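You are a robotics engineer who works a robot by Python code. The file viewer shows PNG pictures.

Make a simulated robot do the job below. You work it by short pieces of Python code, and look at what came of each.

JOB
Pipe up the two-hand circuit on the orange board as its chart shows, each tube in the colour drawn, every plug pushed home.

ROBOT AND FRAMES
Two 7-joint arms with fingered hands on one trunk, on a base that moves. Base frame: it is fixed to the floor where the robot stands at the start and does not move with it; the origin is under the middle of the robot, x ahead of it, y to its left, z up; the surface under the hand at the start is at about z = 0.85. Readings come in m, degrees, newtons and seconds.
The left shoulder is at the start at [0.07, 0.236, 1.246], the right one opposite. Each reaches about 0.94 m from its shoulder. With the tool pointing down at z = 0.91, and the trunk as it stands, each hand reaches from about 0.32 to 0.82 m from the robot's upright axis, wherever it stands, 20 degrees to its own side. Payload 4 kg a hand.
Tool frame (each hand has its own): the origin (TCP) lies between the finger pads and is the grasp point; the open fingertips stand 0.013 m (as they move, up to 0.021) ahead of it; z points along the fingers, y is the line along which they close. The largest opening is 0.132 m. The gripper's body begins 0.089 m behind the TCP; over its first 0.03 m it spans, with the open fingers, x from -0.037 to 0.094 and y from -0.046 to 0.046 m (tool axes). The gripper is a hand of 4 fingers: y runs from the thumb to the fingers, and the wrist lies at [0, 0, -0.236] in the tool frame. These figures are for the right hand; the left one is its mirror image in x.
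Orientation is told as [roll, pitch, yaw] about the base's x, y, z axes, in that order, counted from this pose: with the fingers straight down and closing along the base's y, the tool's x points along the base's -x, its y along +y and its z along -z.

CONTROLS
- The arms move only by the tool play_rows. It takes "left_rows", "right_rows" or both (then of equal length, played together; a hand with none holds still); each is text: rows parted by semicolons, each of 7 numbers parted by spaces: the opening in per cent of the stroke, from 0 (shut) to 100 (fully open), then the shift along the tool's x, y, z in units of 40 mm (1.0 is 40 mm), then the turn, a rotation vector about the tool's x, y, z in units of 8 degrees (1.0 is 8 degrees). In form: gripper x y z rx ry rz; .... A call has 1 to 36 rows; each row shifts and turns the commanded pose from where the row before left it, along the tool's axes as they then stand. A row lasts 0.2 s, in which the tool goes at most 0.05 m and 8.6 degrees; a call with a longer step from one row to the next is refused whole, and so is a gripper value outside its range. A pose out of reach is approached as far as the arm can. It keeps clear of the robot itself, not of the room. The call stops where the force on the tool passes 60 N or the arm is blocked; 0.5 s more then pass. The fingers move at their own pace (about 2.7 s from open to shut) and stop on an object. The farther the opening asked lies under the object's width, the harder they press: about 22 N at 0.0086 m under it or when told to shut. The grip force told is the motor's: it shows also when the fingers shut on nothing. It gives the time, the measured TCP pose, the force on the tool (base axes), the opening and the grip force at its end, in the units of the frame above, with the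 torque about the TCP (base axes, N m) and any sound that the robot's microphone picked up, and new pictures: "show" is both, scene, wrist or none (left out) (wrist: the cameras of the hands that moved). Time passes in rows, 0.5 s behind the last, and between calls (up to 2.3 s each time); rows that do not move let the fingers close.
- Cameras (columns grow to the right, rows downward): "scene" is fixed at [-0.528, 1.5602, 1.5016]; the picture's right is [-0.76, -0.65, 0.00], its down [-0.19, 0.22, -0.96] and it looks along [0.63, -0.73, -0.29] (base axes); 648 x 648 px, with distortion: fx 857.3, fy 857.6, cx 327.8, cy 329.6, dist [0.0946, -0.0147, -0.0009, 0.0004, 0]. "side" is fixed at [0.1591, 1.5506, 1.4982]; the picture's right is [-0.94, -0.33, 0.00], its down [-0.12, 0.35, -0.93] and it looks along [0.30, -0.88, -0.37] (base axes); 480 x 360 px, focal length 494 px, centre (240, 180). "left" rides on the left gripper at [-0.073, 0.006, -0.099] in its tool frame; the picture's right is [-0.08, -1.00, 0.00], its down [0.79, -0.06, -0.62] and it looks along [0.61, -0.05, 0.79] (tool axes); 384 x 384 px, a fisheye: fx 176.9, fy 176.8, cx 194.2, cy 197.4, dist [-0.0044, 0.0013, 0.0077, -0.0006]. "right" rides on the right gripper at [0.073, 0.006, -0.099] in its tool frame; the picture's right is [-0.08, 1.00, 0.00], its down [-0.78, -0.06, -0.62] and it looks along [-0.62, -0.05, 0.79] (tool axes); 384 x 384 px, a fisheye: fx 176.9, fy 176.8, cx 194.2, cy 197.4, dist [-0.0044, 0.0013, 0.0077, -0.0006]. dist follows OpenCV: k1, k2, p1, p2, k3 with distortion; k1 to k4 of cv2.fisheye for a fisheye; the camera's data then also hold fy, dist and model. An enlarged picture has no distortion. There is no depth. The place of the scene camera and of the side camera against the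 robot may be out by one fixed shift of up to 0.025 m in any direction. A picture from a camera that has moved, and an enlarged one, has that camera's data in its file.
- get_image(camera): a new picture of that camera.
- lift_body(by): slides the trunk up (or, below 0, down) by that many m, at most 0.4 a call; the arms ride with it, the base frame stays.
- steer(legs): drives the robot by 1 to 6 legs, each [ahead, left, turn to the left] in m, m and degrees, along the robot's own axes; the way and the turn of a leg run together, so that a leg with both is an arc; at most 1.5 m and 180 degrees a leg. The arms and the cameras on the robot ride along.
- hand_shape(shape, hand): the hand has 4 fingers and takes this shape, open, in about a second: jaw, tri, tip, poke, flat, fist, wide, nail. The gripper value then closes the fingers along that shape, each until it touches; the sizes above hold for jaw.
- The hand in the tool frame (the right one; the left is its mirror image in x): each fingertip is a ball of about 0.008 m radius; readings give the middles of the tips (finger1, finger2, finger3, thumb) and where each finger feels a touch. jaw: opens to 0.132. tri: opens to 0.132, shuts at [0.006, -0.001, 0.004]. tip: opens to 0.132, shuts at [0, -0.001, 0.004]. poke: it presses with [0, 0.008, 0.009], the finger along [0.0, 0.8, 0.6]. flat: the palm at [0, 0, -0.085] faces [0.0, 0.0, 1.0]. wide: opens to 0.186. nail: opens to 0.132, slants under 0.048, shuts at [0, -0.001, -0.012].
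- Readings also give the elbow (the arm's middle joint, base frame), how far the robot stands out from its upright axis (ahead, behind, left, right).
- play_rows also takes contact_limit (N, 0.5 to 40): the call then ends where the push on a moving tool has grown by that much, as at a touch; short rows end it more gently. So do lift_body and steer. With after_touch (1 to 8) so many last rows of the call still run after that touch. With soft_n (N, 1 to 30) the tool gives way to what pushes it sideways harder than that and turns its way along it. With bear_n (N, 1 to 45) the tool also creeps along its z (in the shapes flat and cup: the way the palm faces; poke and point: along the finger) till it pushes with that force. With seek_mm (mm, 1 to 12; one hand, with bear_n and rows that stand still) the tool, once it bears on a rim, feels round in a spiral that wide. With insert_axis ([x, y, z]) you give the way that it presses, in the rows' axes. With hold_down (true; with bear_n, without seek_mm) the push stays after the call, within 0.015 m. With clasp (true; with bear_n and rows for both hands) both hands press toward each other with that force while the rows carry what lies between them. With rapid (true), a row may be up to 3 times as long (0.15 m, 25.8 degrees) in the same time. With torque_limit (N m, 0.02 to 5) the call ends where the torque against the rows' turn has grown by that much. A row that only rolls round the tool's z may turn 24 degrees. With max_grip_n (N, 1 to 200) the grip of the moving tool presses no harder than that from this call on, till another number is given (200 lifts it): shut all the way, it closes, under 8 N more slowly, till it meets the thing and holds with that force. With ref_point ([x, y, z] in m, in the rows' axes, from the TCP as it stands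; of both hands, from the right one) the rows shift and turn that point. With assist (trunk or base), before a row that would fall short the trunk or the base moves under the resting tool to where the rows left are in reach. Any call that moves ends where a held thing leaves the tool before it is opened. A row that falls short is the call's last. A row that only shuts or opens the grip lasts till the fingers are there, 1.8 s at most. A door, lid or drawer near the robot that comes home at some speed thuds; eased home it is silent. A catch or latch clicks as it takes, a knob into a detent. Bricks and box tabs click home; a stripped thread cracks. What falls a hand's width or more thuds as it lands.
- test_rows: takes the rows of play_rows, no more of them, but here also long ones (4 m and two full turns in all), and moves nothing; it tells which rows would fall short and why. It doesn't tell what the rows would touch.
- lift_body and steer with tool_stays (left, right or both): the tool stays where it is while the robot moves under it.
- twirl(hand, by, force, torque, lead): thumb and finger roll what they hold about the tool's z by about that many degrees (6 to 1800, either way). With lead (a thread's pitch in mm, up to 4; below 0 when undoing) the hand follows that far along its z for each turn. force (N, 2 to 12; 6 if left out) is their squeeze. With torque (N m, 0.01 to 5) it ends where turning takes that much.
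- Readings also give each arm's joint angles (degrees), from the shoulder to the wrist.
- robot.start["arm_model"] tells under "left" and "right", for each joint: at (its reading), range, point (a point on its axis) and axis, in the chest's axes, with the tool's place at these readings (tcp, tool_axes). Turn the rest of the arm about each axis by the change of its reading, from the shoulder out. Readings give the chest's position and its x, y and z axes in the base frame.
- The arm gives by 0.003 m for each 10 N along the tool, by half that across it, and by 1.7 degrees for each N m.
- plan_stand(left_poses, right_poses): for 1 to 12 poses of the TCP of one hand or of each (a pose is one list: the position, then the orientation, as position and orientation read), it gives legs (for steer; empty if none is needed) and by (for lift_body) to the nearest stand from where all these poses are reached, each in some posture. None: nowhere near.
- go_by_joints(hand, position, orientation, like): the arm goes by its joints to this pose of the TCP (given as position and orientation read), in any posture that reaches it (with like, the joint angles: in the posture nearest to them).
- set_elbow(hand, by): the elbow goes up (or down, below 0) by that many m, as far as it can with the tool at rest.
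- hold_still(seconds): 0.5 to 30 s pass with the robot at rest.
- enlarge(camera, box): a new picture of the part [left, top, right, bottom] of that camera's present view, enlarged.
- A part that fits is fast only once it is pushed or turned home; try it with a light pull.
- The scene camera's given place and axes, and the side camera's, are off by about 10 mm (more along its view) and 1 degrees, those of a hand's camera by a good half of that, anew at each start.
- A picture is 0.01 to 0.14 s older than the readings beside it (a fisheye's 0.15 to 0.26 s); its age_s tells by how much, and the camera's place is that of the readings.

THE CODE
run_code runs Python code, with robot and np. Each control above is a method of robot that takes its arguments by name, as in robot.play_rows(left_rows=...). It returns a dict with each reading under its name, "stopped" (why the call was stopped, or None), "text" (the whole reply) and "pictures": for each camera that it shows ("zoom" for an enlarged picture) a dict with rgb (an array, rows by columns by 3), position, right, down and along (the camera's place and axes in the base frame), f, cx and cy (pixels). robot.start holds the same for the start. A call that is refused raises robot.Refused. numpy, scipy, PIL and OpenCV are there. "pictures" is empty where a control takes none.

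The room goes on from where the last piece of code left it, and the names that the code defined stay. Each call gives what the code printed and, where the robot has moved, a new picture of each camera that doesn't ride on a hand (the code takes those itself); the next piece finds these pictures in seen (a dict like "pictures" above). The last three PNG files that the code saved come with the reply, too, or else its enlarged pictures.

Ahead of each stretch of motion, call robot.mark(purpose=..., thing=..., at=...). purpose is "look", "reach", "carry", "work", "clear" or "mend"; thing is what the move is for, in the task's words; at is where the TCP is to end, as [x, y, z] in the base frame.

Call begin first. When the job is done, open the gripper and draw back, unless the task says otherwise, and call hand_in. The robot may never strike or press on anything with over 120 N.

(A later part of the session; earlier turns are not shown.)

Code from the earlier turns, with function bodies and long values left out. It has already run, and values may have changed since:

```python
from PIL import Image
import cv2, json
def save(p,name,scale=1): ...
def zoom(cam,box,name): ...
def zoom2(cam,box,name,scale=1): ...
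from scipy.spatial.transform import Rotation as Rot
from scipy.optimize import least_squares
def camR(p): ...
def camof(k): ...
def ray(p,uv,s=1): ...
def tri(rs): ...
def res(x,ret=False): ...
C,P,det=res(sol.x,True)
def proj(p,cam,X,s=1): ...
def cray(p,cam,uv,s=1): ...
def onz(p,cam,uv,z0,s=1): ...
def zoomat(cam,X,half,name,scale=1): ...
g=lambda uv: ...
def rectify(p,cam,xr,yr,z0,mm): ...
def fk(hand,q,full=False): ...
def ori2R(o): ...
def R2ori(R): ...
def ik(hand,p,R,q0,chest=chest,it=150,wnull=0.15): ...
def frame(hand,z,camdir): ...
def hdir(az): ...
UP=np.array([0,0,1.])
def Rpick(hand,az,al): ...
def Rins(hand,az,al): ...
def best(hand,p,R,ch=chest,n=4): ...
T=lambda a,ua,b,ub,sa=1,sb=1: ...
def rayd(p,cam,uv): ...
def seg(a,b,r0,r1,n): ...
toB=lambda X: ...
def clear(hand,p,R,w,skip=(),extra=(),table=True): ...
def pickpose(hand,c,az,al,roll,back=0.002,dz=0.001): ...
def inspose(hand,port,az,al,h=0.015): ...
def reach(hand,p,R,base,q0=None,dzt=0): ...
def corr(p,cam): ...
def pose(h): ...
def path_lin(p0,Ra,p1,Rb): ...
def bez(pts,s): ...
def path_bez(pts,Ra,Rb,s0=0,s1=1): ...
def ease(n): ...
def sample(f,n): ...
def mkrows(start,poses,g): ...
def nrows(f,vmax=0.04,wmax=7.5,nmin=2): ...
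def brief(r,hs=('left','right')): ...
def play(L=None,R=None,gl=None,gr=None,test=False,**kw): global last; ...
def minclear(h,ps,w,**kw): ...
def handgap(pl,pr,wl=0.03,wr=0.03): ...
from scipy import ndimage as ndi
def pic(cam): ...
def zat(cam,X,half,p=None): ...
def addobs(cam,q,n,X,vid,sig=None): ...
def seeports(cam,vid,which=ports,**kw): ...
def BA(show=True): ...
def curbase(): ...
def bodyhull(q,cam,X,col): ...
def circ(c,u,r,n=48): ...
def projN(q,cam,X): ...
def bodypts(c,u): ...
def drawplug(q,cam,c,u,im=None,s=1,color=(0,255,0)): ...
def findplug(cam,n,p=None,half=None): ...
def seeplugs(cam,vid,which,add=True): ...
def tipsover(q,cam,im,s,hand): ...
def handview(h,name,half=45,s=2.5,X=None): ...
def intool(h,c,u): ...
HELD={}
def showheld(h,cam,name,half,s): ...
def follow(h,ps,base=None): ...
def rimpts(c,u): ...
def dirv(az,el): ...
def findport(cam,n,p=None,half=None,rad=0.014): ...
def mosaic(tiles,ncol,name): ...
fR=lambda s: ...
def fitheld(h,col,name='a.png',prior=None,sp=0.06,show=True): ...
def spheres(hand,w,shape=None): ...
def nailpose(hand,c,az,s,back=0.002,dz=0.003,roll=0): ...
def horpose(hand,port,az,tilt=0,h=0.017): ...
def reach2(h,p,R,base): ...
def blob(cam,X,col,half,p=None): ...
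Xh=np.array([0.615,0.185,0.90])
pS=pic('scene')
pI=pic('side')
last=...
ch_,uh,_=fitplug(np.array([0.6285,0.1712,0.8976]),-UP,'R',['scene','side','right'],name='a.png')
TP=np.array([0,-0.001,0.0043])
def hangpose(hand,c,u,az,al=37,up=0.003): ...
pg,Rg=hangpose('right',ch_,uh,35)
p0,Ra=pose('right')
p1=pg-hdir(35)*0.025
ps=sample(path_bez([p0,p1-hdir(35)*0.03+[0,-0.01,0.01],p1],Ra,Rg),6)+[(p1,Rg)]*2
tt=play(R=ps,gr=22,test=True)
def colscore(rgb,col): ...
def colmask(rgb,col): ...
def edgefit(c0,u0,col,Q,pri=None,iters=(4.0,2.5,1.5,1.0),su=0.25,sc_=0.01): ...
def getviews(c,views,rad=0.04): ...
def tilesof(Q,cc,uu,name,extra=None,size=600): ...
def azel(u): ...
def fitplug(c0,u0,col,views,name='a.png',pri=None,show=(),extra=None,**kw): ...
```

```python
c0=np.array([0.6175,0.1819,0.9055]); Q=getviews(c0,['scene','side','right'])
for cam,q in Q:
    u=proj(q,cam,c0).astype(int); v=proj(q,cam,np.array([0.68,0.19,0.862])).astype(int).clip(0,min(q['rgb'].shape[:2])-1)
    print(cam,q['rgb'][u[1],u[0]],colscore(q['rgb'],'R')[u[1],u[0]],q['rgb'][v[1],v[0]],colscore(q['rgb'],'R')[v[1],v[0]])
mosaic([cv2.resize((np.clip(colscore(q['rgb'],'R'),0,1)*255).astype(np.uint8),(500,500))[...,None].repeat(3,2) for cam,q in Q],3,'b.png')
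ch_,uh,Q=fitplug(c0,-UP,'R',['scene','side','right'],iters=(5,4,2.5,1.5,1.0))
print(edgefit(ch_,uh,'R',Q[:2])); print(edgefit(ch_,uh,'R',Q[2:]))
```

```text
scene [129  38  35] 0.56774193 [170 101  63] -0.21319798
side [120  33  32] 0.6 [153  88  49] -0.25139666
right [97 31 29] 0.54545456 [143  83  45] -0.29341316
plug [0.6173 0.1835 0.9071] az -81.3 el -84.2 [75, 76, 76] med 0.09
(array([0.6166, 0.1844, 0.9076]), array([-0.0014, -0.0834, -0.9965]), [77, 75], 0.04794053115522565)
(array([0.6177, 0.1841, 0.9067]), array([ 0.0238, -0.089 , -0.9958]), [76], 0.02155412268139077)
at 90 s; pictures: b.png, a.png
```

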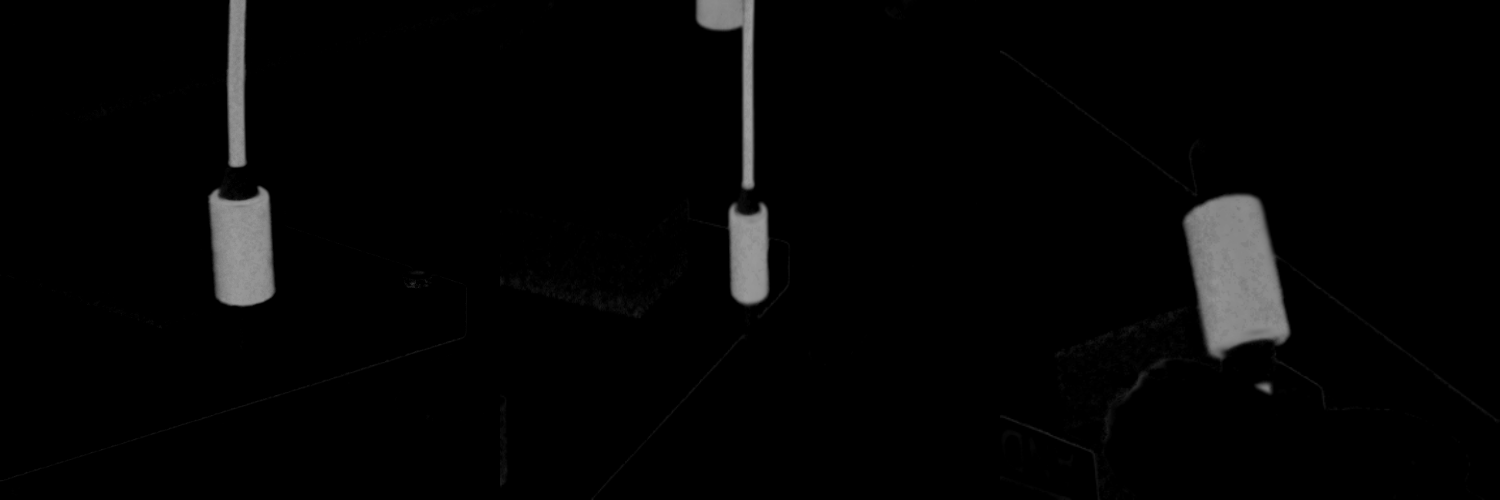

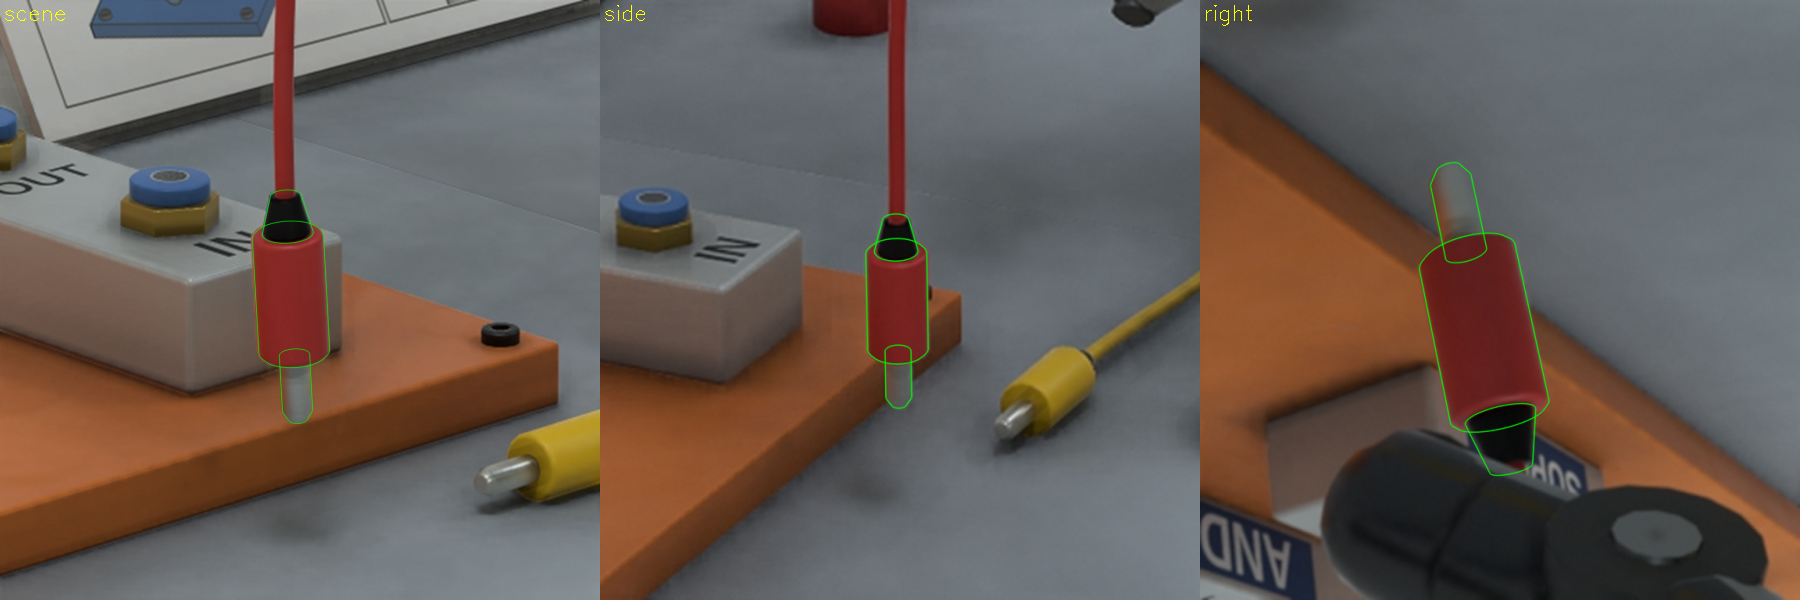

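```python
uh=np.array([0.01,-0.086,-1.0]); uh/=np.linalg.norm(uh); ch_=np.array([0.6172,0.184,0.9071])
TP=np.array([0,-0.001,0.0043])
def hangpose(hand,c,u,az,al=37,up=0.003):
    f=hdir(az)-u*(hdir(az)@u); f/=np.linalg.norm(f); a=np.radians(al)
    R=frame(hand,np.sin(a)*f+np.cos(a)*u,u); return c-u*up-R@TP,R
pg,Rg=hangpose('right',ch_,uh,35); print(pg,clear('right',pg,Rg,0.011),handgap(pose('left'),(pg,Rg),0.011,0.03))
p0,Ra=pose('right'); p1=pg-hdir(35)*0.025
ps=sample(path_bez([p0,p1-hdir(35)*0.03+[0,-0.01,0.01],p1],Ra,Rg),6)+[(p1,Rg)]*2
tt=play(R=ps,gr=22,test=True); print(tt,minclear('right',ps,0.04))
if 'short' not in tt:
    robot.mark(purpose='reach',thing='red tube, hanging plug',at=pg.tolist())
    r=play(R=ps,gr=22); brief(r,['right']); print(r['right_fingertips'])
    c2,u2,Q=fitplug(ch_,uh,'R',['right'],show=['scene','side'],extra=lambda q,cam,im,s:tipsover(q,cam,im,s,'right')); print(intool('right',c2,u2),intool('right',ch_,uh))
    print(edgefit(ch_,uh,'R',Q[1:]))
```

```text
[0.6144 0.1839 0.9135] [(np.float64(32.8), 'table', 'idle2'), (np.float64(46.1), 'board', 'tip'), (np.float64(51.1), 'K', 'tip')] (91, 'tip', 'wrist')
every row is in reach
right fingertips at the last pose, as now bent (base frame): [[0.514, 0.239, 0.903], [0.58, 0.194, 0.908], [0.544, 0.262, 0.929], [0.612, 0.148, 0.913]] (np.float64(42.1), 'table', 'idle', 5)
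stopped: None t 92.5 {}
right ('position', [0.5938, 0.1718, 0.9141]) ('orientation', [-5.4, -34.5, 38.1]) ('force', [0.8, 0.3, 0.1]) ('width', 0.0279) ('finger_force', 0.1) ('joint angles', [108.1, 11.0, -120.5, 129.5, -54.2, -37.1, 75.2])
[[0.023, 0.098, -0.0084], [-0.0004, 0.0213, 0.0045], [-0.0227, 0.0978, -0.0077], [0.0003, -0.0243, 0.0032]]
plug [0.6188 0.185  0.9065] az -85.0 el -83.9 [80] med 0.04
(array([-0.0186, -0.0029,  0.0224]), array([ 0.6107, -0.0139,  0.7918])) (array([-0.0174, -0.0029,  0.0208]), array([0.6014, 0.0016, 0.7989]))
(array([0.6172, 0.1842, 0.9075]), array([-0.007 , -0.0985, -0.9951]), [32, 74], 0.0515830609171909)
at 96 s; pictures: scene, side, a.png
```

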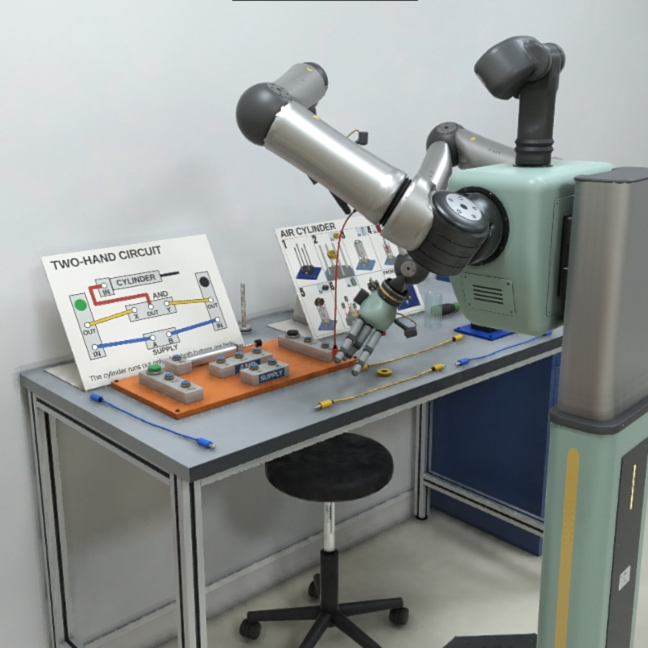

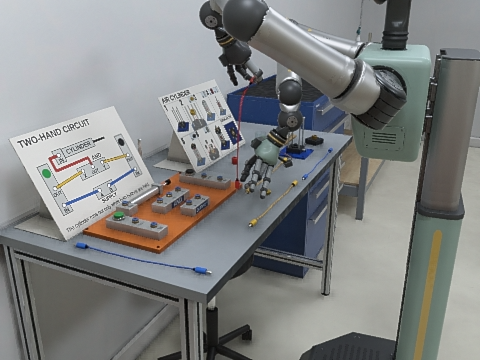

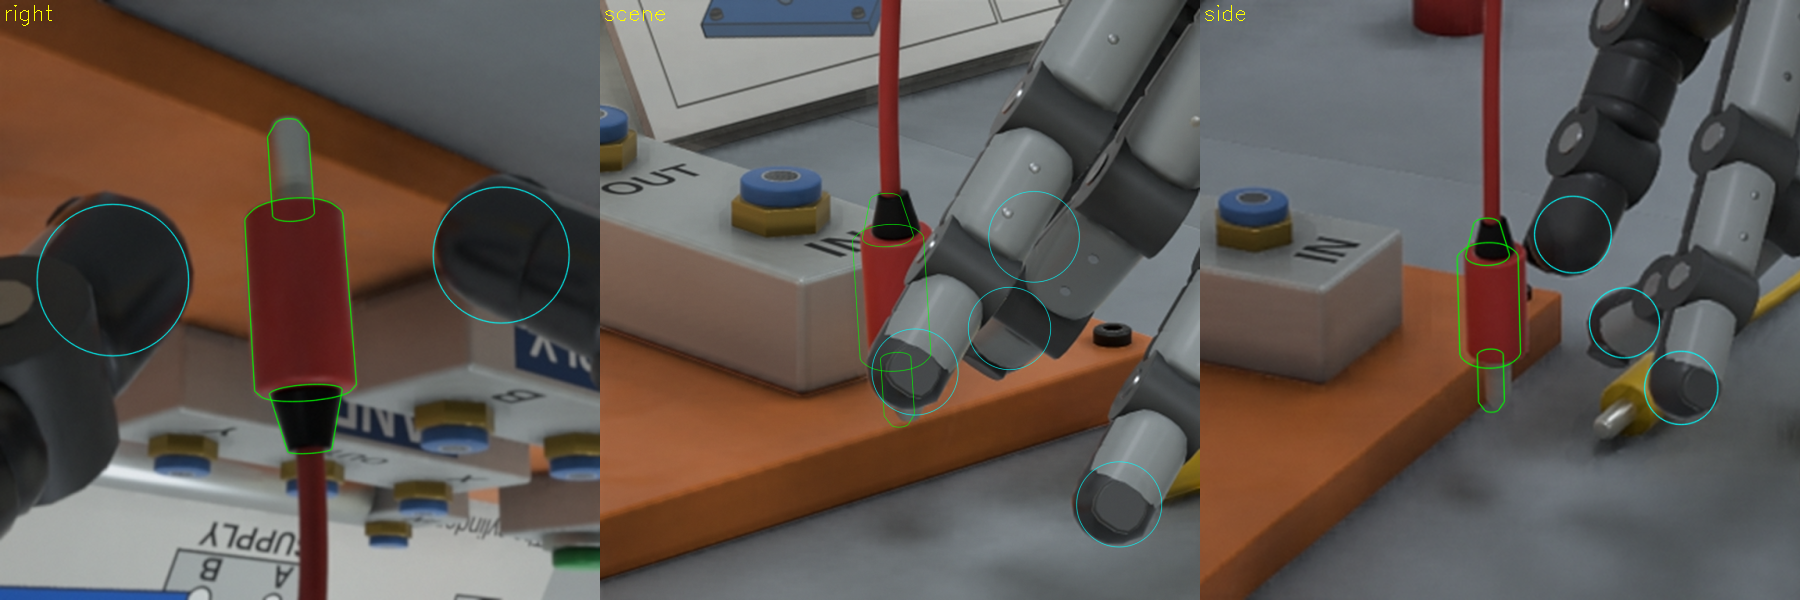

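```python
p0,Ra=pose('right'); ct,ut=intool('right',np.array([0.6174,0.1843,0.9072]),uh); ct[1]=-0.0029
pg=p0+Ra@(ct-ut*0.003-TP)
ps=sample(path_lin(p0,Ra,pg,Ra),4)+[(pg,Ra)]*1
r=play(R=ps,gr=21); brief(r,['right'])
p0,Ra=pose('right')
r=play(R=[(p0,Ra)]*3,gr=0,max_grip_n=7); brief(r,['right']); print(r.get('right_touch'),r['right_fingertips'])
c2,u2,Q=fitplug(ch_,uh,'R',['right'],show=['scene','side'],extra=lambda q,cam,im,s:tipsover(q,cam,im,s,'right')); print(intool('right',c2,u2))
```

```text
stopped: None t 98.3 {}
right ('position', [0.6143, 0.183, 0.9133]) ('orientation', [-5.4, -34.5, 38.1]) ('force', [0.6, 0.2, 0.0]) ('width', 0.0271) ('finger_force', 0.0) ('joint angles', [107.3, 11.0, -120.0, 125.4, -52.6, -35.1, 71.3])
stopped: None t 100.5 {}
right ('position', [0.6143, 0.1831, 0.9134]) ('orientation', [-5.4, -34.5, 38.1]) ('force', [0.0, -0.4, -0.3]) ('width', 0.0114) ('finger_force', 7.0) ('joint angles', [107.3, 11.0, -120.0, 125.4, -52.6, -35.1, 71.3])
[None, [-0.0005, 0.0072, 0.0046], None, [0.0002, -0.0063, 0.0041]] [[0.023, 0.0886, -0.002], [0.0002, 0.0127, 0.0054], [-0.0224, 0.087, 0.0006], [-0.0002, -0.0135, 0.003]]
plug [0.6186 0.1848 0.9078] az -78.7 el -82.5 [78] med 0.05
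(array([-0.0005, -0.0007,  0.0072]), array([ 0.6102, -0.0428,  0.7911]))
at 101 s; pictures: scene, side, a.png
```

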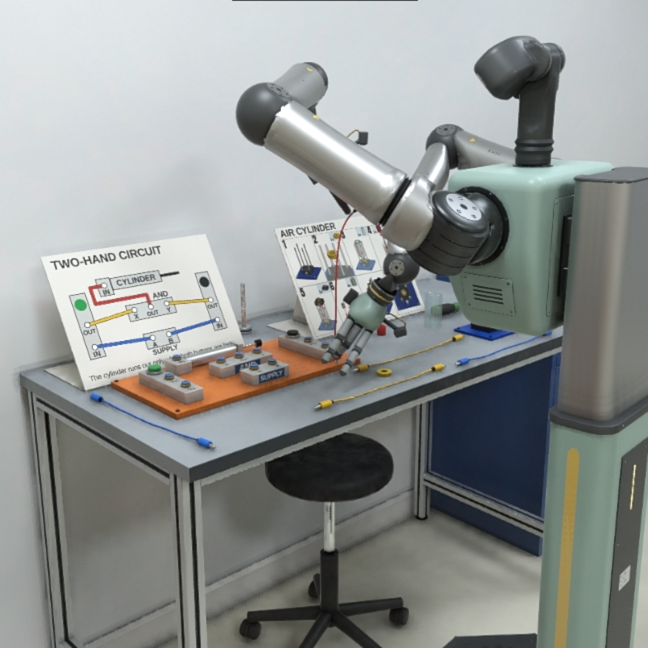

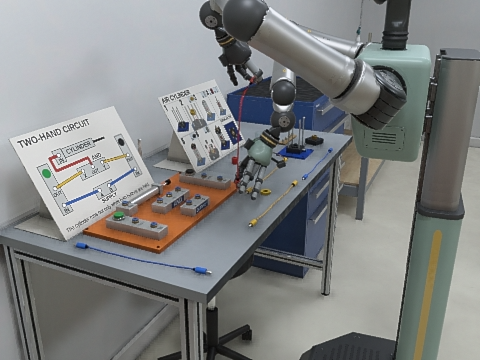

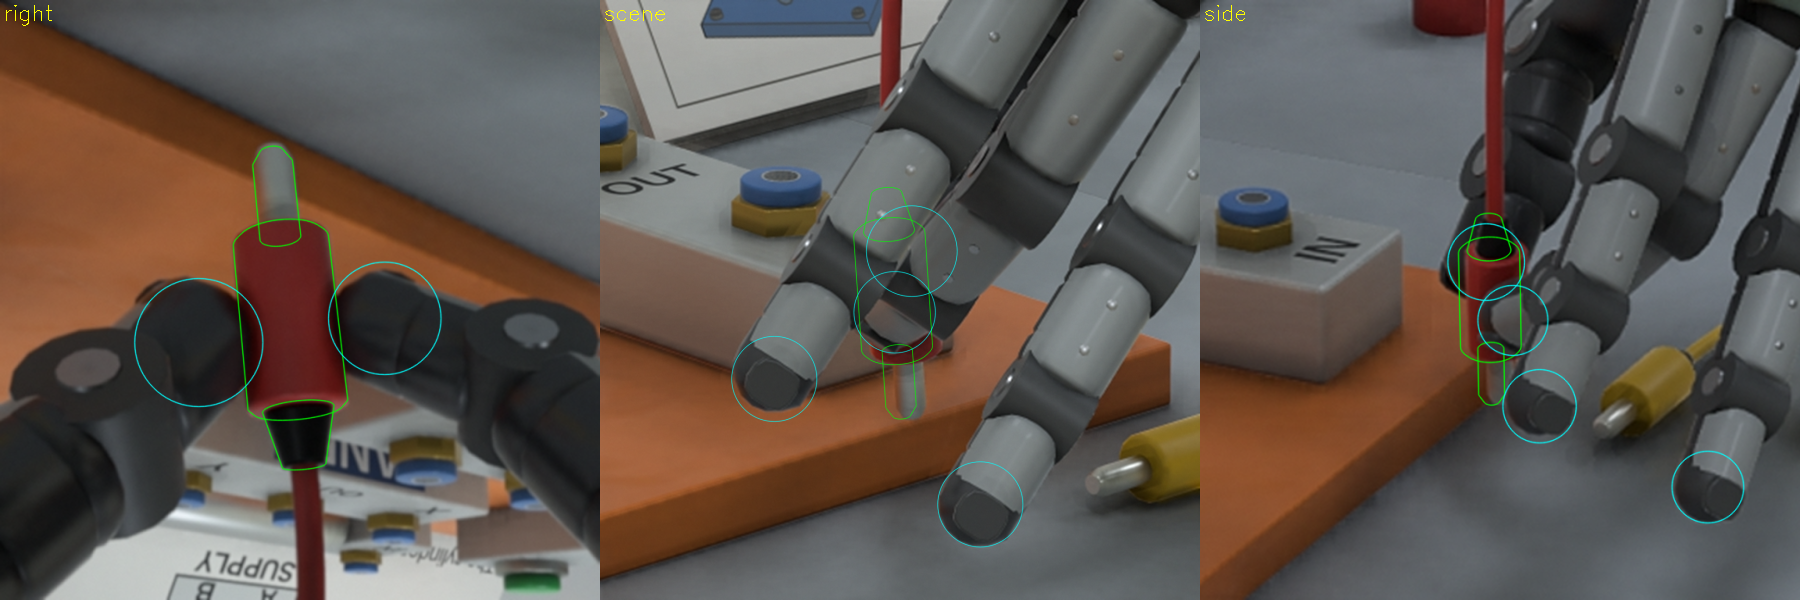

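```python
def touchmid(h):
    t=last.get(h+'_touch'); return (np.array(t[1])+np.array(t[3]))/2 if t and t[1] is not None and t[3] is not None else None
def fitheld(h,col,name='a.png',show=(),mid=None,also=(),su=0.1,start=None):
    p,R=pose(h); c0,u0=start or HELD[h]; mid=MID[h] if mid is None else mid; m=p+R@mid
    def pri(cc,uu):
        n=np.cross(R[:,1],uu); n/=np.linalg.norm(n); return np.array([(cc-m)@n/0.00012])
    c,u,Q=fitplug(p+R@c0,R@u0,col,[h]+list(also),name=name,pri=pri,show=show,su=su)
    ct,ut=intool(h,c,u); HELD[h]=(ct,ut); print('held',h,(ct*1000).round(1),ut.round(3),'alpha %.1f skew %.1f'%(np.degrees(np.arctan2(abs(ut[0]),ut[2])),np.degrees(np.arcsin(ut[1]))))
    return c,u,Q
MID={'right':np.array([0,0,0.0044]),'left':np.array([0,-0.0015,-0.0122])}
HELD['right']=intool('right',c2,u2)
c,u,Q=fitheld('right','R',show=['scene','side'])
def alignR(hand,az,ut):
    # orientation that puts the held axis straight down, the hand pointing along az
    f=np.array([0,0,1.])-ut*ut[2]; f/=np.linalg.norm(f); A=np.array([ut,f,np.cross(ut,f)]).T
    Bm=np.array([-UP,hdir(az),np.cross(-UP,hdir(az))]).T; return Bm@A.T
def overport(hand,port,az,gap,held=None):
    ct,ut=held or HELD[hand]; R=alignR(hand,az,ut); return P[port]+UP*(gap+0.027)-R@ct,R
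for az in (5,15,25,35):
    p,R=overport('right','AOUT',az,-0.014); print(az,clear('right',p,R,0.011,skip=['AOUT'],table=False),reach('right',p,R,curbase(),q0=last['right_joint angles'])[0])
for al in (35,45,55):
  for az in (-10,-25,-45,-60,-75,-90):
    ut=np.array([-np.sin(np.radians(al)),0,np.cos(np.radians(al))]); p,R=overport('left','CYL',az,-0.014,(MID['left']+ut*0.002,ut))
    print('nail CYL',al,az,clear('left',p,R,0.011,skip=['CYL'],extra=['AOUT'],table=False)[:2],int(reach('left',p,R,(0.18,0.33,0))[0]))
```

```text
plug [0.6185 0.1846 0.9078] az -77.1 el -82.7 [77] med 0.05
held right [-0.3 -0.7  7.1] [ 0.606 -0.041  0.794] alpha 37.4 skew -2.3
5 [(np.float64(9.9), 'AND', 'idle2'), (np.float64(20.9), 'X', 'act'), (np.float64(22.6), 'Y', 'act')] 10.587675032493062
15 [(np.float64(14.5), 'AND', 'idle2'), (np.float64(21.3), 'Y', 'act'), (np.float64(22.1), 'X', 'tip')] 16.497595632053425
25 [(np.float64(16.8), 'SUP', 'idle2'), (np.float64(18.7), 'AND', 'tip'), (np.float64(19.8), 'A', 'idle2')] 21.52923662698973
35 [(np.float64(9.6), 'SUP', 'idle2'), (np.float64(12.2), 'A', 'idle2'), (np.float64(18.7), 'AND', 'tip')] 25.49532373914963
nail CYL 35 -10 [(np.float64(-9.8), 'CYLb', 'idle2'), (np.float64(19.2), 'board', 'idle2')] 24
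nail CYL 35 -25 [(np.float64(-5.2), 'CYLb', 'idle2'), (np.float64(9.9), 'AND', 'idle')] 29
nail CYL 35 -45 [(np.float64(-7.4), 'X', 'idle'), (np.float64(-2.9), 'AND', 'idle2')] 32
nail CYL 35 -60 [(np.float64(-6.8), 'AND', 'idle2'), (np.float64(-0.4), 'X', 'idle')] 32
nail CYL 35 -75 [(np.float64(9.2), 'X', 'idle2'), (np.float64(10.7), 'AND', 'idle2')] 30
nail CYL 35 -90 [(np.float64(13.2), 'X', 'idle2'), (np.float64(15.4), 'CYLb', 'tip')] 30
nail CYL 45 -10 [(np.float64(-11.2), 'CYLb', 'idle2'), (np.float64(17.8), 'board', 'idle2')] 36
nail CYL 45 -25 [(np.float64(-9.6), 'CYLb', 'idle2'), (np.float64(9.5), 'X', 'idle')] 42
nail CYL 45 -45 [(np.float64(-9.4), 'X', 'idle'), (np.float64(0.3), 'AND', 'idle2')] 43
nail CYL 45 -60 [(np.float64(-8.2), 'AND', 'idle2'), (np.float64(-3.3), 'X', 'idle')] 40
nail CYL 45 -75 [(np.float64(5.8), 'green', 'cam'), (np.float64(6.3), 'AND', 'idle2')] 36
nail CYL 45 -90 [(np.float64(13.0), 'green', 'cam'), (np.float64(15.5), 'CYLb', 'tip')] 36
nail CYL 55 -10 [(np.float64(-11.7), 'CYLb', 'idle2'), (np.float64(16.3), 'X', 'idle')] 48
nail CYL 55 -25 [(np.float64(-11.7), 'CYLb', 'idle2'), (np.float64(5.5), 'X', 'idle')] 49
nail CYL 55 -45 [(np.float64(-13.4), 'G_OUT', 'cam'), (np.float64(-6.4), 'X', 'idle')] 55
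nail CYL 55 -60 [(np.float64(-8.7), 'AND', 'idle2'), (np.float64(-6.6), 'X', 'idle')] 50
nail CYL 55 -75 [(np.float64(-7.5), 'green', 'cam'), (np.float64(1.8), 'AND', 'idle2')] 44
nail CYL 55 -90 [(np.float64(4.2), 'green', 'cam'), (np.float64(10.4), 'G', 'cam')] 36
at 101 s; pictures: a.png
```

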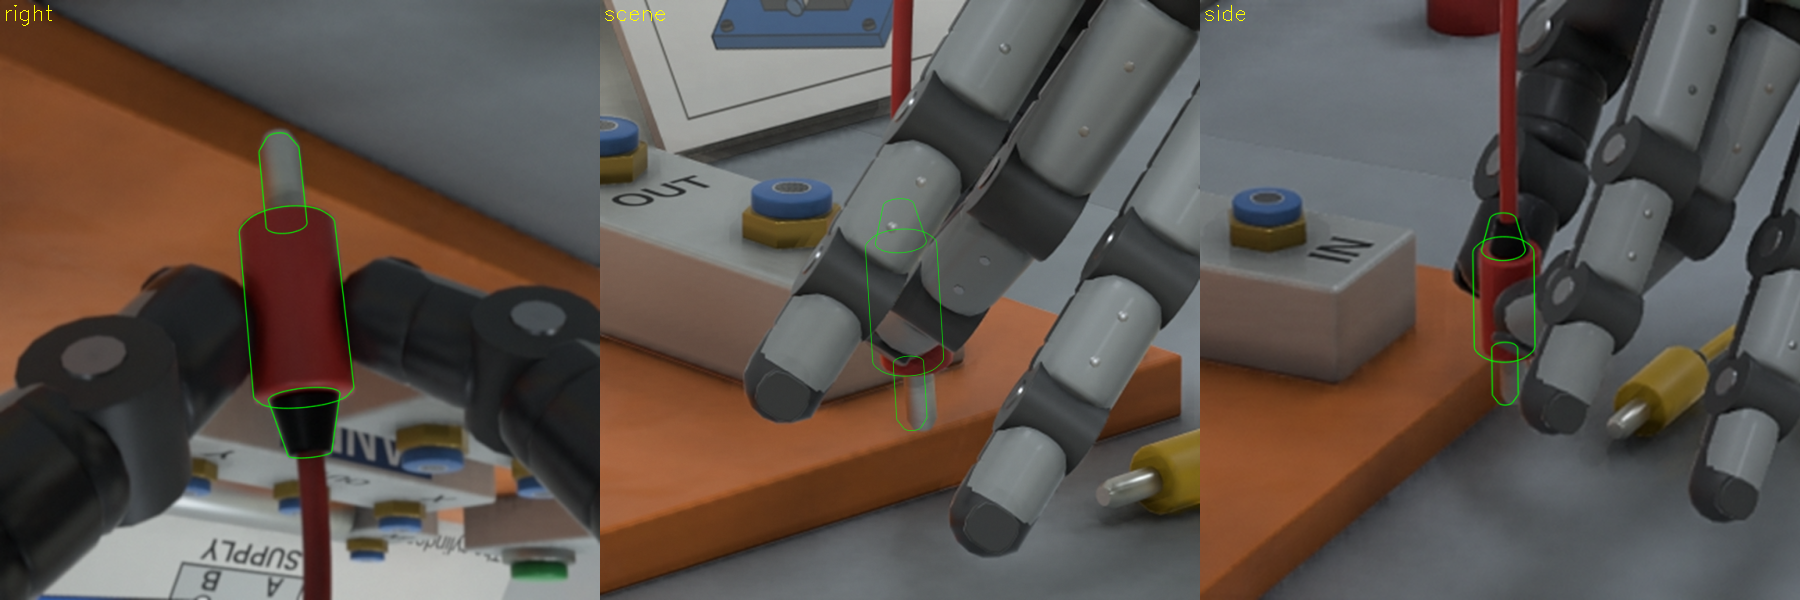

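```python
import inspect
def edgefit(c0,u0,col,Q,pri=None,iters=(4.0,2.5,1.5,1.0),su=0.25,sc_=0.01,sg=0.03):
    c=np.array(c0,float); u=np.array(u0,float); u/=np.linalg.norm(u)
    a=np.cross(u,[0.3,0.5,0.81]); a/=np.linalg.norm(a); b=np.cross(u,a)
    def un(x): v=u+a*x[3]+b*x[4]; return x[:3],v/np.linalg.norm(v)
    x=np.r_[c,0,0,np.zeros(len(Q))]; SC=[(colscore(q['rgb'],col),cv2.GaussianBlur(q['rgb'],(0,0),0.8).max(2).astype(np.float32)) for cam,q in Q]
    th={'R':0.22,'Y':0.33,'B':0.34}[col]
    def bp(cc,uu,k): return cc+(bodypts(cc,uu)-cc)*(1+k)
    for rng_ in iters:
        cc,uu=un(x); M=[]
        for iv,((cam,q),(sc,br)) in enumerate(zip(Q,SC)):
            X=bp(cc,uu,x[5+iv]); U=projN(q,cam,X); idx=cv2.convexHull(U.astype(np.float32),returnPoints=False)[:,0]; cen=U.mean(0)
            pxmm=np.linalg.norm(proj(q,cam,cc+corr(q,cam)[1][:,0]*0.001)-proj(q,cam,cc)); rows=[]
            for i,j in zip(idx,np.roll(idx,-1)):
                d=U[j]-U[i]; Ln=np.linalg.norm(d)
                if Ln<1e-6: continue
                nrm=np.array([d[1],-d[0]])/Ln; nrm*=np.sign(nrm@(U[i]-cen)); k=max(1,int(Ln/pxmm/1.2))
                for s in (np.arange(k)+0.5)/k:
                    p=U[i]+d*s; ts=np.arange(-rng_*pxmm,rng_*pxmm,0.5); pts=p+np.outer(ts,nrm)
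                    v=ndi.map_coordinates(sc,[pts[:,1],pts[:,0]],order=1,mode='nearest'); ins=v>th
                    tr=np.where(ins[:-1]&~ins[1:])[0]
                    if len(tr)==0: continue
                    m=tr[np.argmin(np.abs(ts[tr]))]; w=int(0.8*pxmm*2)
                    vi=v[max(0,m-w):m+1].max(); vo=max(0,v[m+1:m+2+w].min()); mid=(vi+vo)/2
                    seg_=v[max(0,m-w):m+2+w]; t2=np.where((seg_[:-1]>mid)&(seg_[1:]<=mid))[0]
                    if len(t2): m=max(0,m-w)+t2[-1]
                    po=pts[m]+nrm*0.9*pxmm; bo=ndi.map_coordinates(br,[[po[1]],[po[0]]],order=1,mode='nearest')[0]
                    rows.append((i,j,s,nrm[0],nrm[1],(pts[m]+0.25*nrm)@nrm,(0.15 if bo<62 else 1.0)*min(1,Ln/k/pxmm/1.2)**0.5))
            if rows: M.append((cam,q,np.array(rows),pxmm,iv))
        def f(x):
            cc,uu=un(x); r=[]
            for cam,q,A,pxmm,iv in M:
                U=projN(q,cam,bp(cc,uu,x[5+iv])); p=U[A[:,0].astype(int)]*(1-A[:,2:3])+U[A[:,1].astype(int)]*A[:,2:3]
                r.append(((p*A[:,3:5]).sum(1)-A[:,5])/pxmm/0.15*A[:,6])
            r.append(x[3:5]/su); r.append(x[5:]/sg); r.append((x[:3]-c)/sc_)
            if pri is not None: r.append(pri(cc,uu))
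            return np.concatenate(r)
        so=least_squares(f,x,x_scale=[.001]*3+[.02]*2+[.01]*len(Q),loss='cauchy' if rng_<2 else 'soft_l1'); x=so.x
    return un(x)+([len(m[2]) for m in M]+[x[5:].round(3)],float(np.median(np.abs(so.fun))*0.15))
c,u,Q=fitheld('right','R',show=['scene','side'])
pB,RB_=overport('right','AOUT',22,0.008)
p0,Ra=pose('right'); pl0,Rl0=pose('left')
fR=path_bez([p0,p0+[0.01,0.005,0.07],pB+[-0.03,-0.02,0.04],pB],Ra,RB_)
pT=np.array([0.765,0.30,1.215]); RT=Rpick('left',-105,50)
fL=path_bez([pl0,pl0+[0.01,0.01,0.03],pT+[-0.03,-0.02,0.03],pT],Rl0,RT)
n=12; PR=sample(fR,n)+[(pB,RB_)]*2; PL=sample(fL,n)+[(pT,RT)]*2
print([round(float(np.linalg.norm(a[0]-b[0])),3) for a,b in zip(PL,PR)],min(handgap(a,b,0.011,0.011) for a,b in zip(PL,PR)),minclear('right',PR,0.011))
tt=play(L=PL,R=PR,test=True); print(tt)
if 'short' not in tt:
    robot.mark(purpose='carry',thing='red tube to AND OUT',at=pB.tolist())
    r=play(L=PL,R=PR,max_grip_n=12); brief(r); print(r.get('right_touch'),r.get('left_touch'))
```

```text
plug [0.6169 0.1836 0.9086] az -65.5 el -83.1 [76, array([-0.023])] med 0.06
held right [ 0.8 -0.7  5.4] [ 0.586 -0.042  0.809] alpha 35.9 skew -2.4
[0.307, 0.3, 0.292, 0.285, 0.279, 0.274, 0.272, 0.271, 0.272, 0.273, 0.275, 0.276, 0.276, 0.276] (75, 'tip', 'wrist') (np.float64(28.4), 'AOUT', 'tip', 11)
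every row is in reach
left fingertips at the last pose, as now bent (base frame): [[0.85, 0.26, 1.234], [0.779, 0.303, 1.225], [0.849, 0.294, 1.201], [0.752, 0.311, 1.227]]
right fingertips at the last pose, as now bent (base frame): [[0.746, 0.384, 0.932], [0.791, 0.318, 0.937], [0.783, 0.393, 0.958], [0.799, 0.292, 0.938]]
stopped: None t 104.3 {}
left ('position', [0.7649, 0.2983, 1.2178]) ('orientation', [0.0, -39.9, -105.0]) ('force', [0.0, 0.2, -0.4]) ('width', 0.0092) ('finger_force', 12.4) ('joint angles', [128.0, 23.0, -130.2, 57.9, -67.7, 79.4, 118.9])
right ('position', [0.7934, 0.3043, 0.9416]) ('orientation', [2.7, -36.0, 17.1]) ('force', [-0.5, -0.3, -0.9]) ('width', 0.0107) ('finger_force', 12.2) ('joint angles', [102.5, -6.6, -115.2, 77.5, -50.4, -14.9, 67.3])
[None, [-0.0001, 0.0074, 0.0047], None, [0.0004, -0.0067, 0.0048]] [None, [-0.0001, 0.0054, -0.0118], None, [0.0005, -0.0083, -0.0133]]
at 104 s; pictures: scene, side, a.png
```

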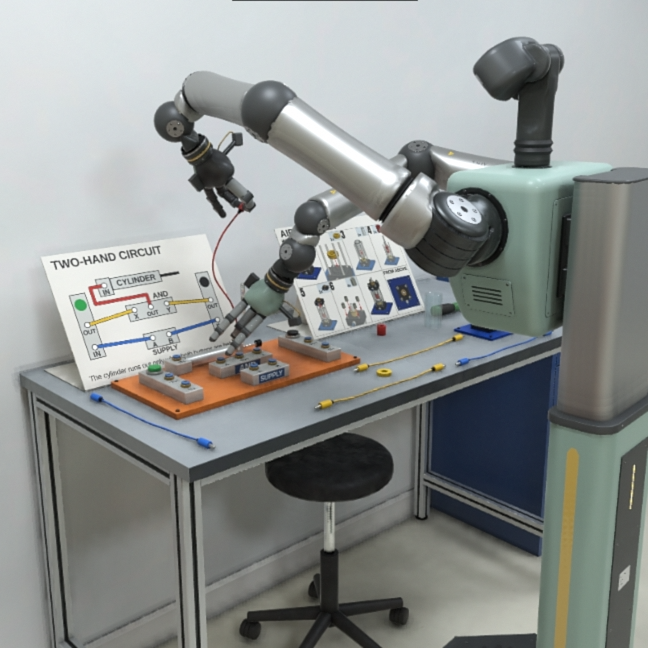

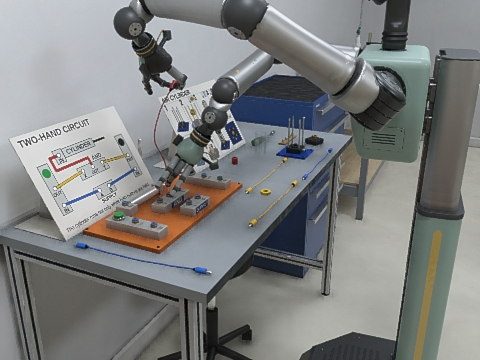

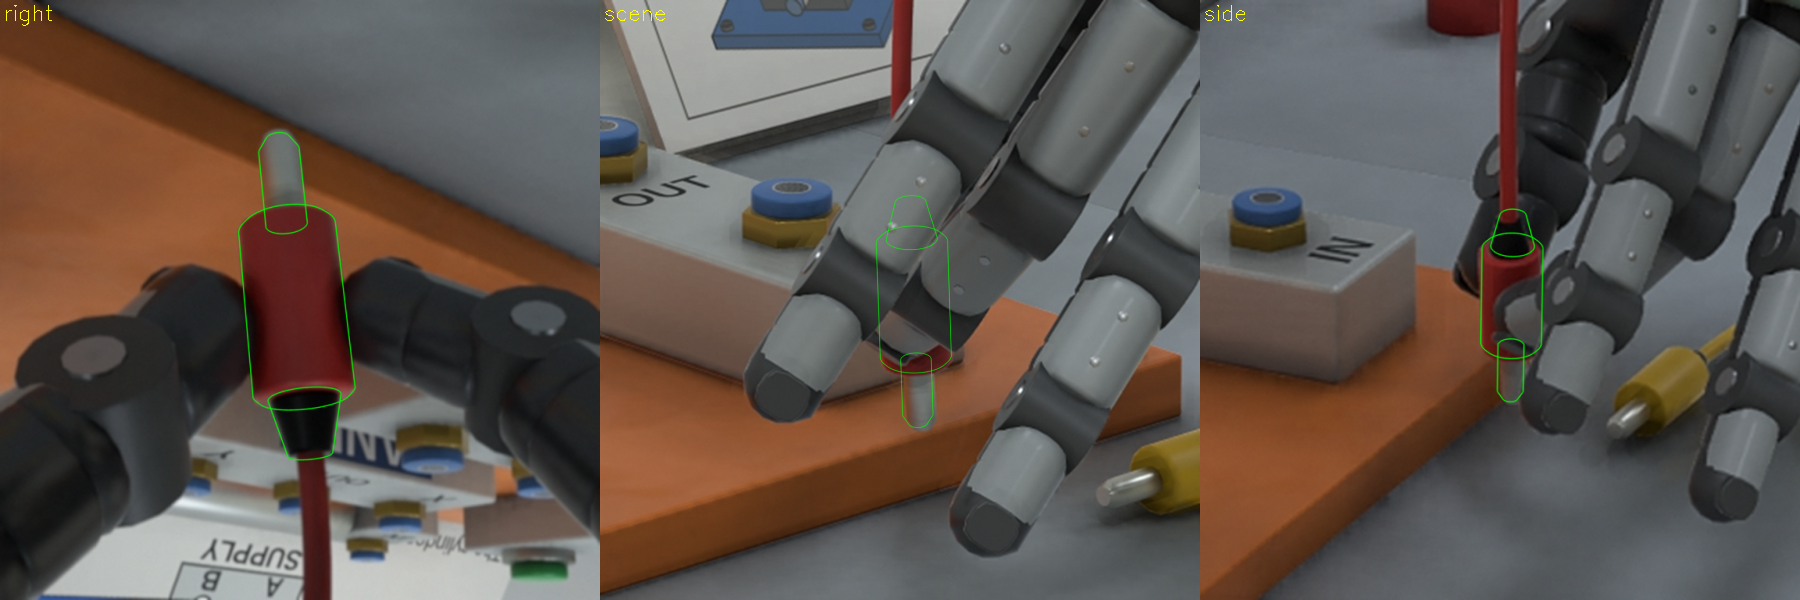

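```python
def portover(port):
    def f(q,cam,im,s):
        for rr in (0.0035,0.0085):
            U=(projN(q,cam,circ(P[port],UP,rr))+0.5)*s-0.5; cv2.polylines(im,[(U*16).astype(np.int32)],True,(255,255,0),1,cv2.LINE_AA,4)
        U=(projN(q,cam,np.array([P[port],P[port]+UP*0.03]))+0.5)*s-0.5; cv2.line(im,tuple((U[0]*16).astype(int).tolist()),tuple((U[1]*16).astype(int).tolist()),(255,255,0),1,cv2.LINE_AA,4)
    return f
def lookins(h,col,port,show=('scene','side'),name='a.png',su=0.1,also=(),fit=True):
    global QQ
    p,R=pose(h); c0,u0=HELD[h]; m=p+R@MID[h]
    def pri(cc,uu):
        n=np.cross(R[:,1],uu); n/=np.linalg.norm(n); return np.array([(cc-m)@n/0.00012])
    c,u=p+R@c0,R@u0
    if fit:
        Q=getviews(c,[h]+list(also)); c,u,n,med=edgefit(c,u,col,Q,pri,su=su); ct,ut=intool(h,c,u); HELD[h]=(ct,ut)
        print('held',(ct*1000).round(1),'alpha %.1f skew %.1f'%(np.degrees(np.arctan2(abs(ut[0]),ut[2])),np.degrees(np.arcsin(ut[1]))),n,round(med,2))
    tip=c+u*0.027; print('tip-port mm',((tip-P[port])*1000).round(1),'lean deg',np.degrees(u[:2]).round(1))
    QQ=getviews((c+P[port])/2-UP*0.002,[h]+list(show),rad=0.035); tilesof(QQ,c,u,name,portover(port),size=620 if len(QQ)!=4 else 800)
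    return c,u
c,u=lookins('right','R','AOUT',show=('scene','side','left'))
```

```text
held [1.5 0.4 6.2] alpha 38.9 skew -3.3 [79, array([-0.036])] 0.07
tip-port mm [-1.4 -0.5  7.9] lean deg [-2.3 -1.9]
at 104 s; pictures: a.png
```

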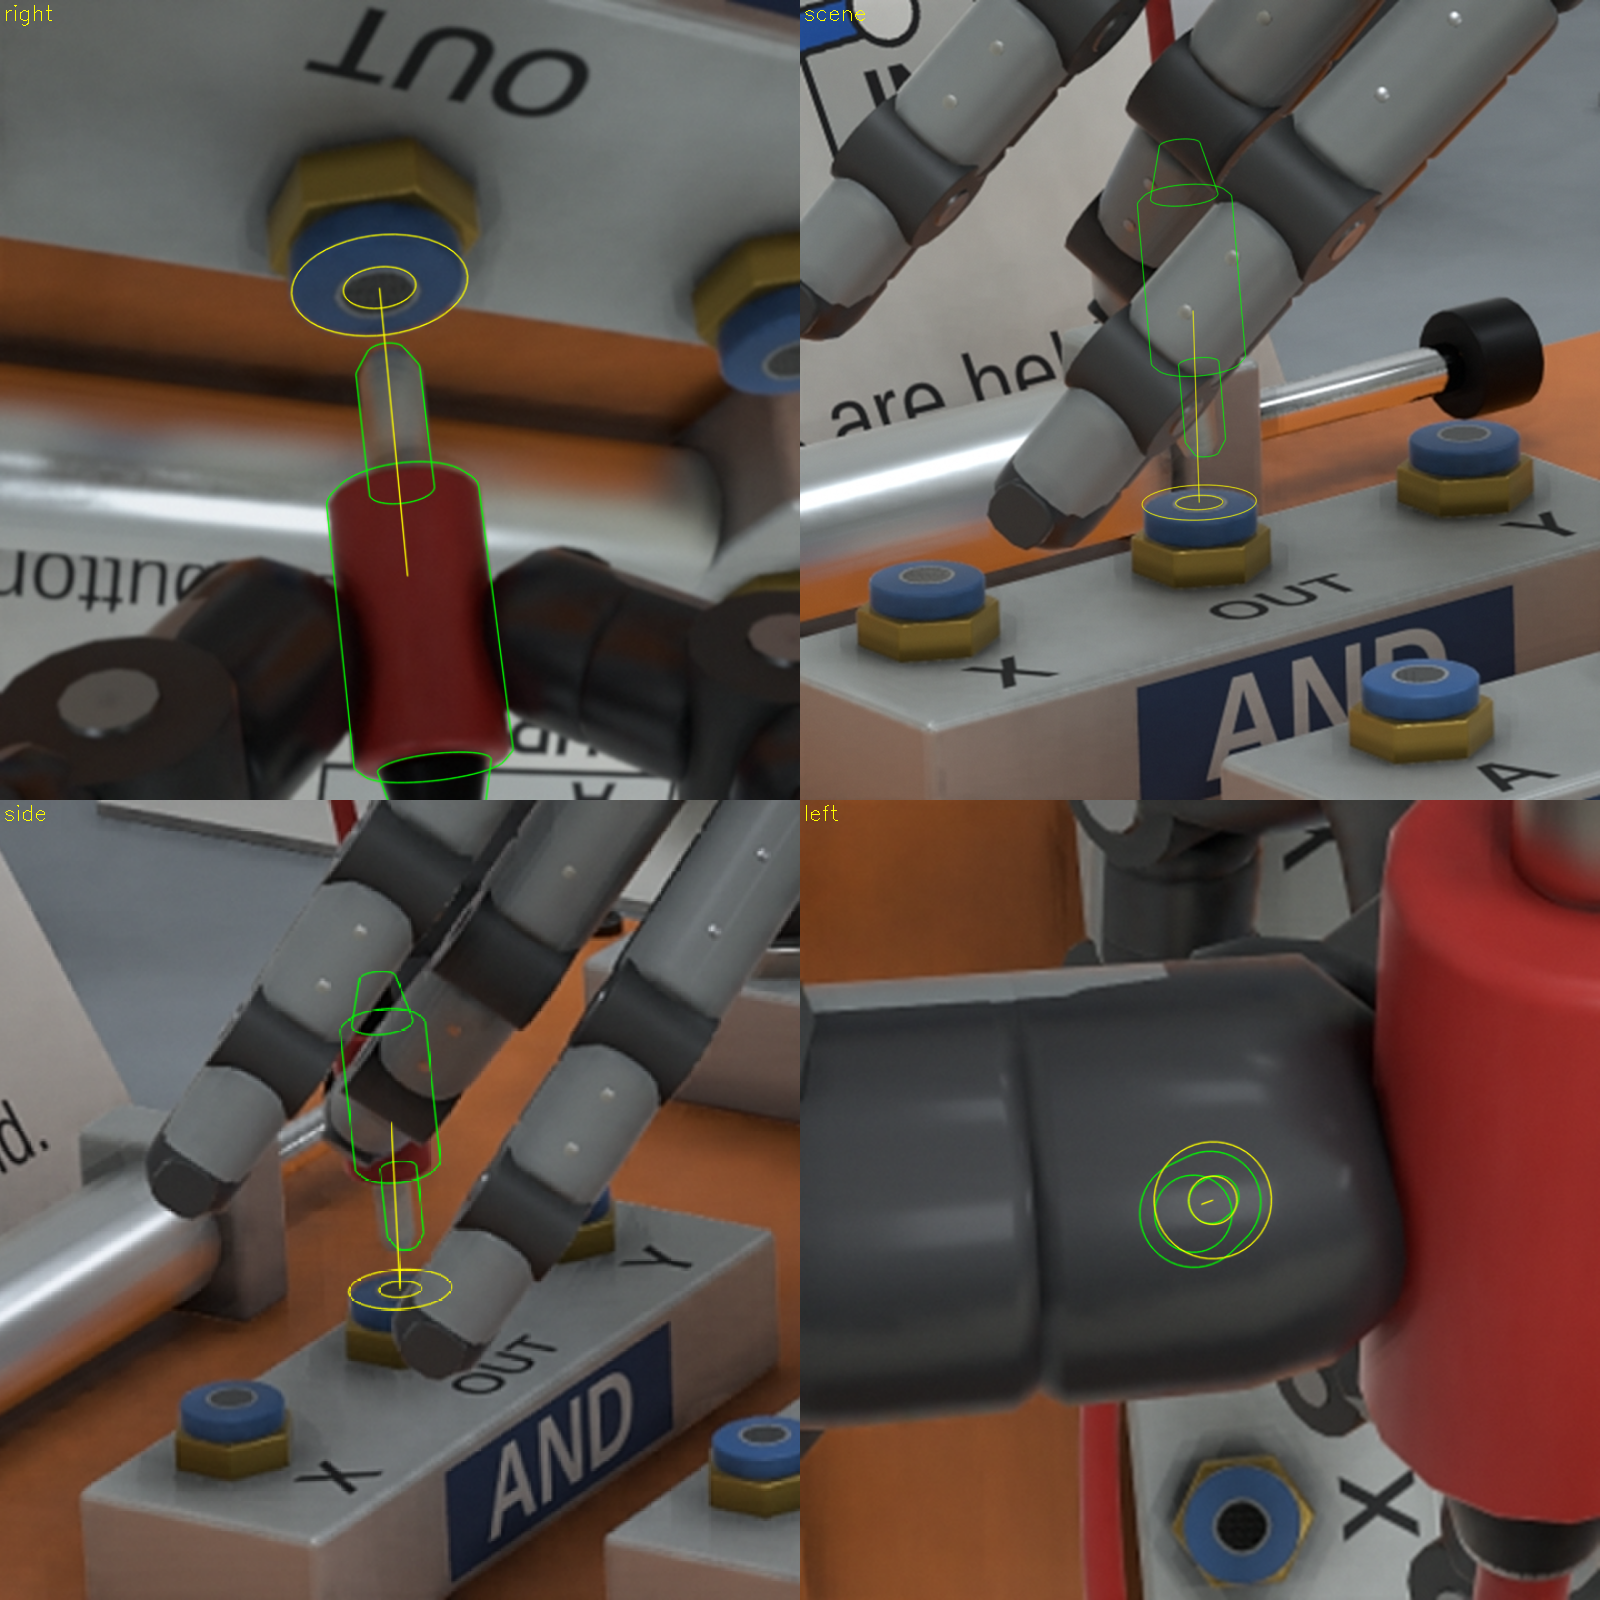

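```python
def tipof(h):
    p,R=pose(h); ct,ut=HELD[h]; return p+R@(ct+ut*0.027),R@ut
def straighten(h,port,err=(0,0),k=1.0):
    # pose(gap): the pin's tip `gap` over the hole; err = seen minus modelled tip
    p,R=pose(h); tip,u=tipof(h); tip=tip+np.r_[err,0]
    Rr=Rot.from_rotvec(k*np.cross(u,-UP)).as_matrix(); R1=Rr@R
    return lambda gap:(P[port]+UP*gap+Rr@(p-tip),R1)
G=straighten('right','AOUT',err=(0.0008,0.0))
robot.mark(purpose='work',thing='red plug into AND OUT',at=G(-0.014)[0].tolist())
gaps=[0.005,0.003,0.0015,0,-0.0015,-0.003,-0.0045,-0.006,-0.0075,-0.009,-0.0105,-0.012,-0.0135]
r=play(R=[G(g) for g in gaps],contact_limit=4); print(r['text'])
print((tipof('right')[0]-P['AOUT'])*1000)
c,u=lookins('right','R','AOUT')
```

```text
t: 106.8
left_position: [0.7649, 0.2984, 1.2175]
left_orientation: [-0.1, -39.9, -105.0]
left_force: [-0.4, 0.2, -0.7]
left_wrist_torque: [-0.01, -0.03, -0.03]
left_width: 0.0092
left_finger_force: 11.7
left_shape: nail
left_fingertips: [[-0.0232, 0.0848, 0.0029], [0.0, 0.0107, -0.0107], [0.0228, 0.0779, 0.0028], [-0.0002, -0.015, -0.0137]]
left_touch: [-, [-0.0002, 0.0057, -0.0117], -, [-0.0009, -0.0087, -0.0127]]
left_joint angles: [128.0, 22.9, -130.3, 57.8, -67.7, 79.4, 118.9]
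left_elbow: [0.4867, 0.4991, 1.4322]
right_position: [0.793, 0.3052, 0.928]
right_orientation: [4.2, -38.7, 16.3]
right_force: [-0.2, -1.0, 0.4]
right_wrist_torque: [0.01, -0.01, 0.01]
right_width: 0.0107
right_finger_force: 11.9
right_shape: tip
right_fingertips: [[0.0242, 0.0781, 0.003], [0.0005, 0.0121, 0.0054], [-0.0234, 0.0793, 0.0043], [-0.0002, -0.0135, 0.003]]
right_touch: [-, [-0.0001, 0.0069, 0.0054], -, [0.0004, -0.007, 0.004]]
right_joint angles: [100.8, -5.3, -116.2, 79.8, -47.1, -19.8, 67.3]
right_elbow: [0.5522, -0.0272, 1.2913]
right joints allow a turn about the tool's z of: [230.0, -100.0]
trunk travel left (down, up): [-0.722, 0.218]
robot x, y, heading: [0.1412, 0.1474, -0.3]
stands out: [0.723, 0.288, 0.433, 0.297]
chest position: [0.1471, 0.1523, 1.242]
chest axes: [[1.0, -0.0025, -0.0043], [0.0025, 1.0, -0.0012], [0.0043, 0.0012, 1.0]]
stopped in row 10 (right hand): the force on the tool changed by as much as was asked; the commanded pose now lies on the row's line, as far along as the tool got
[-0.5189  1.4951 -5.5857]
held [ 1.1 -2.2  5.6] alpha 41.0 skew -3.6 [87, array([-0.037])] 0.06
tip-port mm [-0.6 -1.4 -5. ] lean deg [-2. -1.]
at 107 s; pictures: scene, side, a.png
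```

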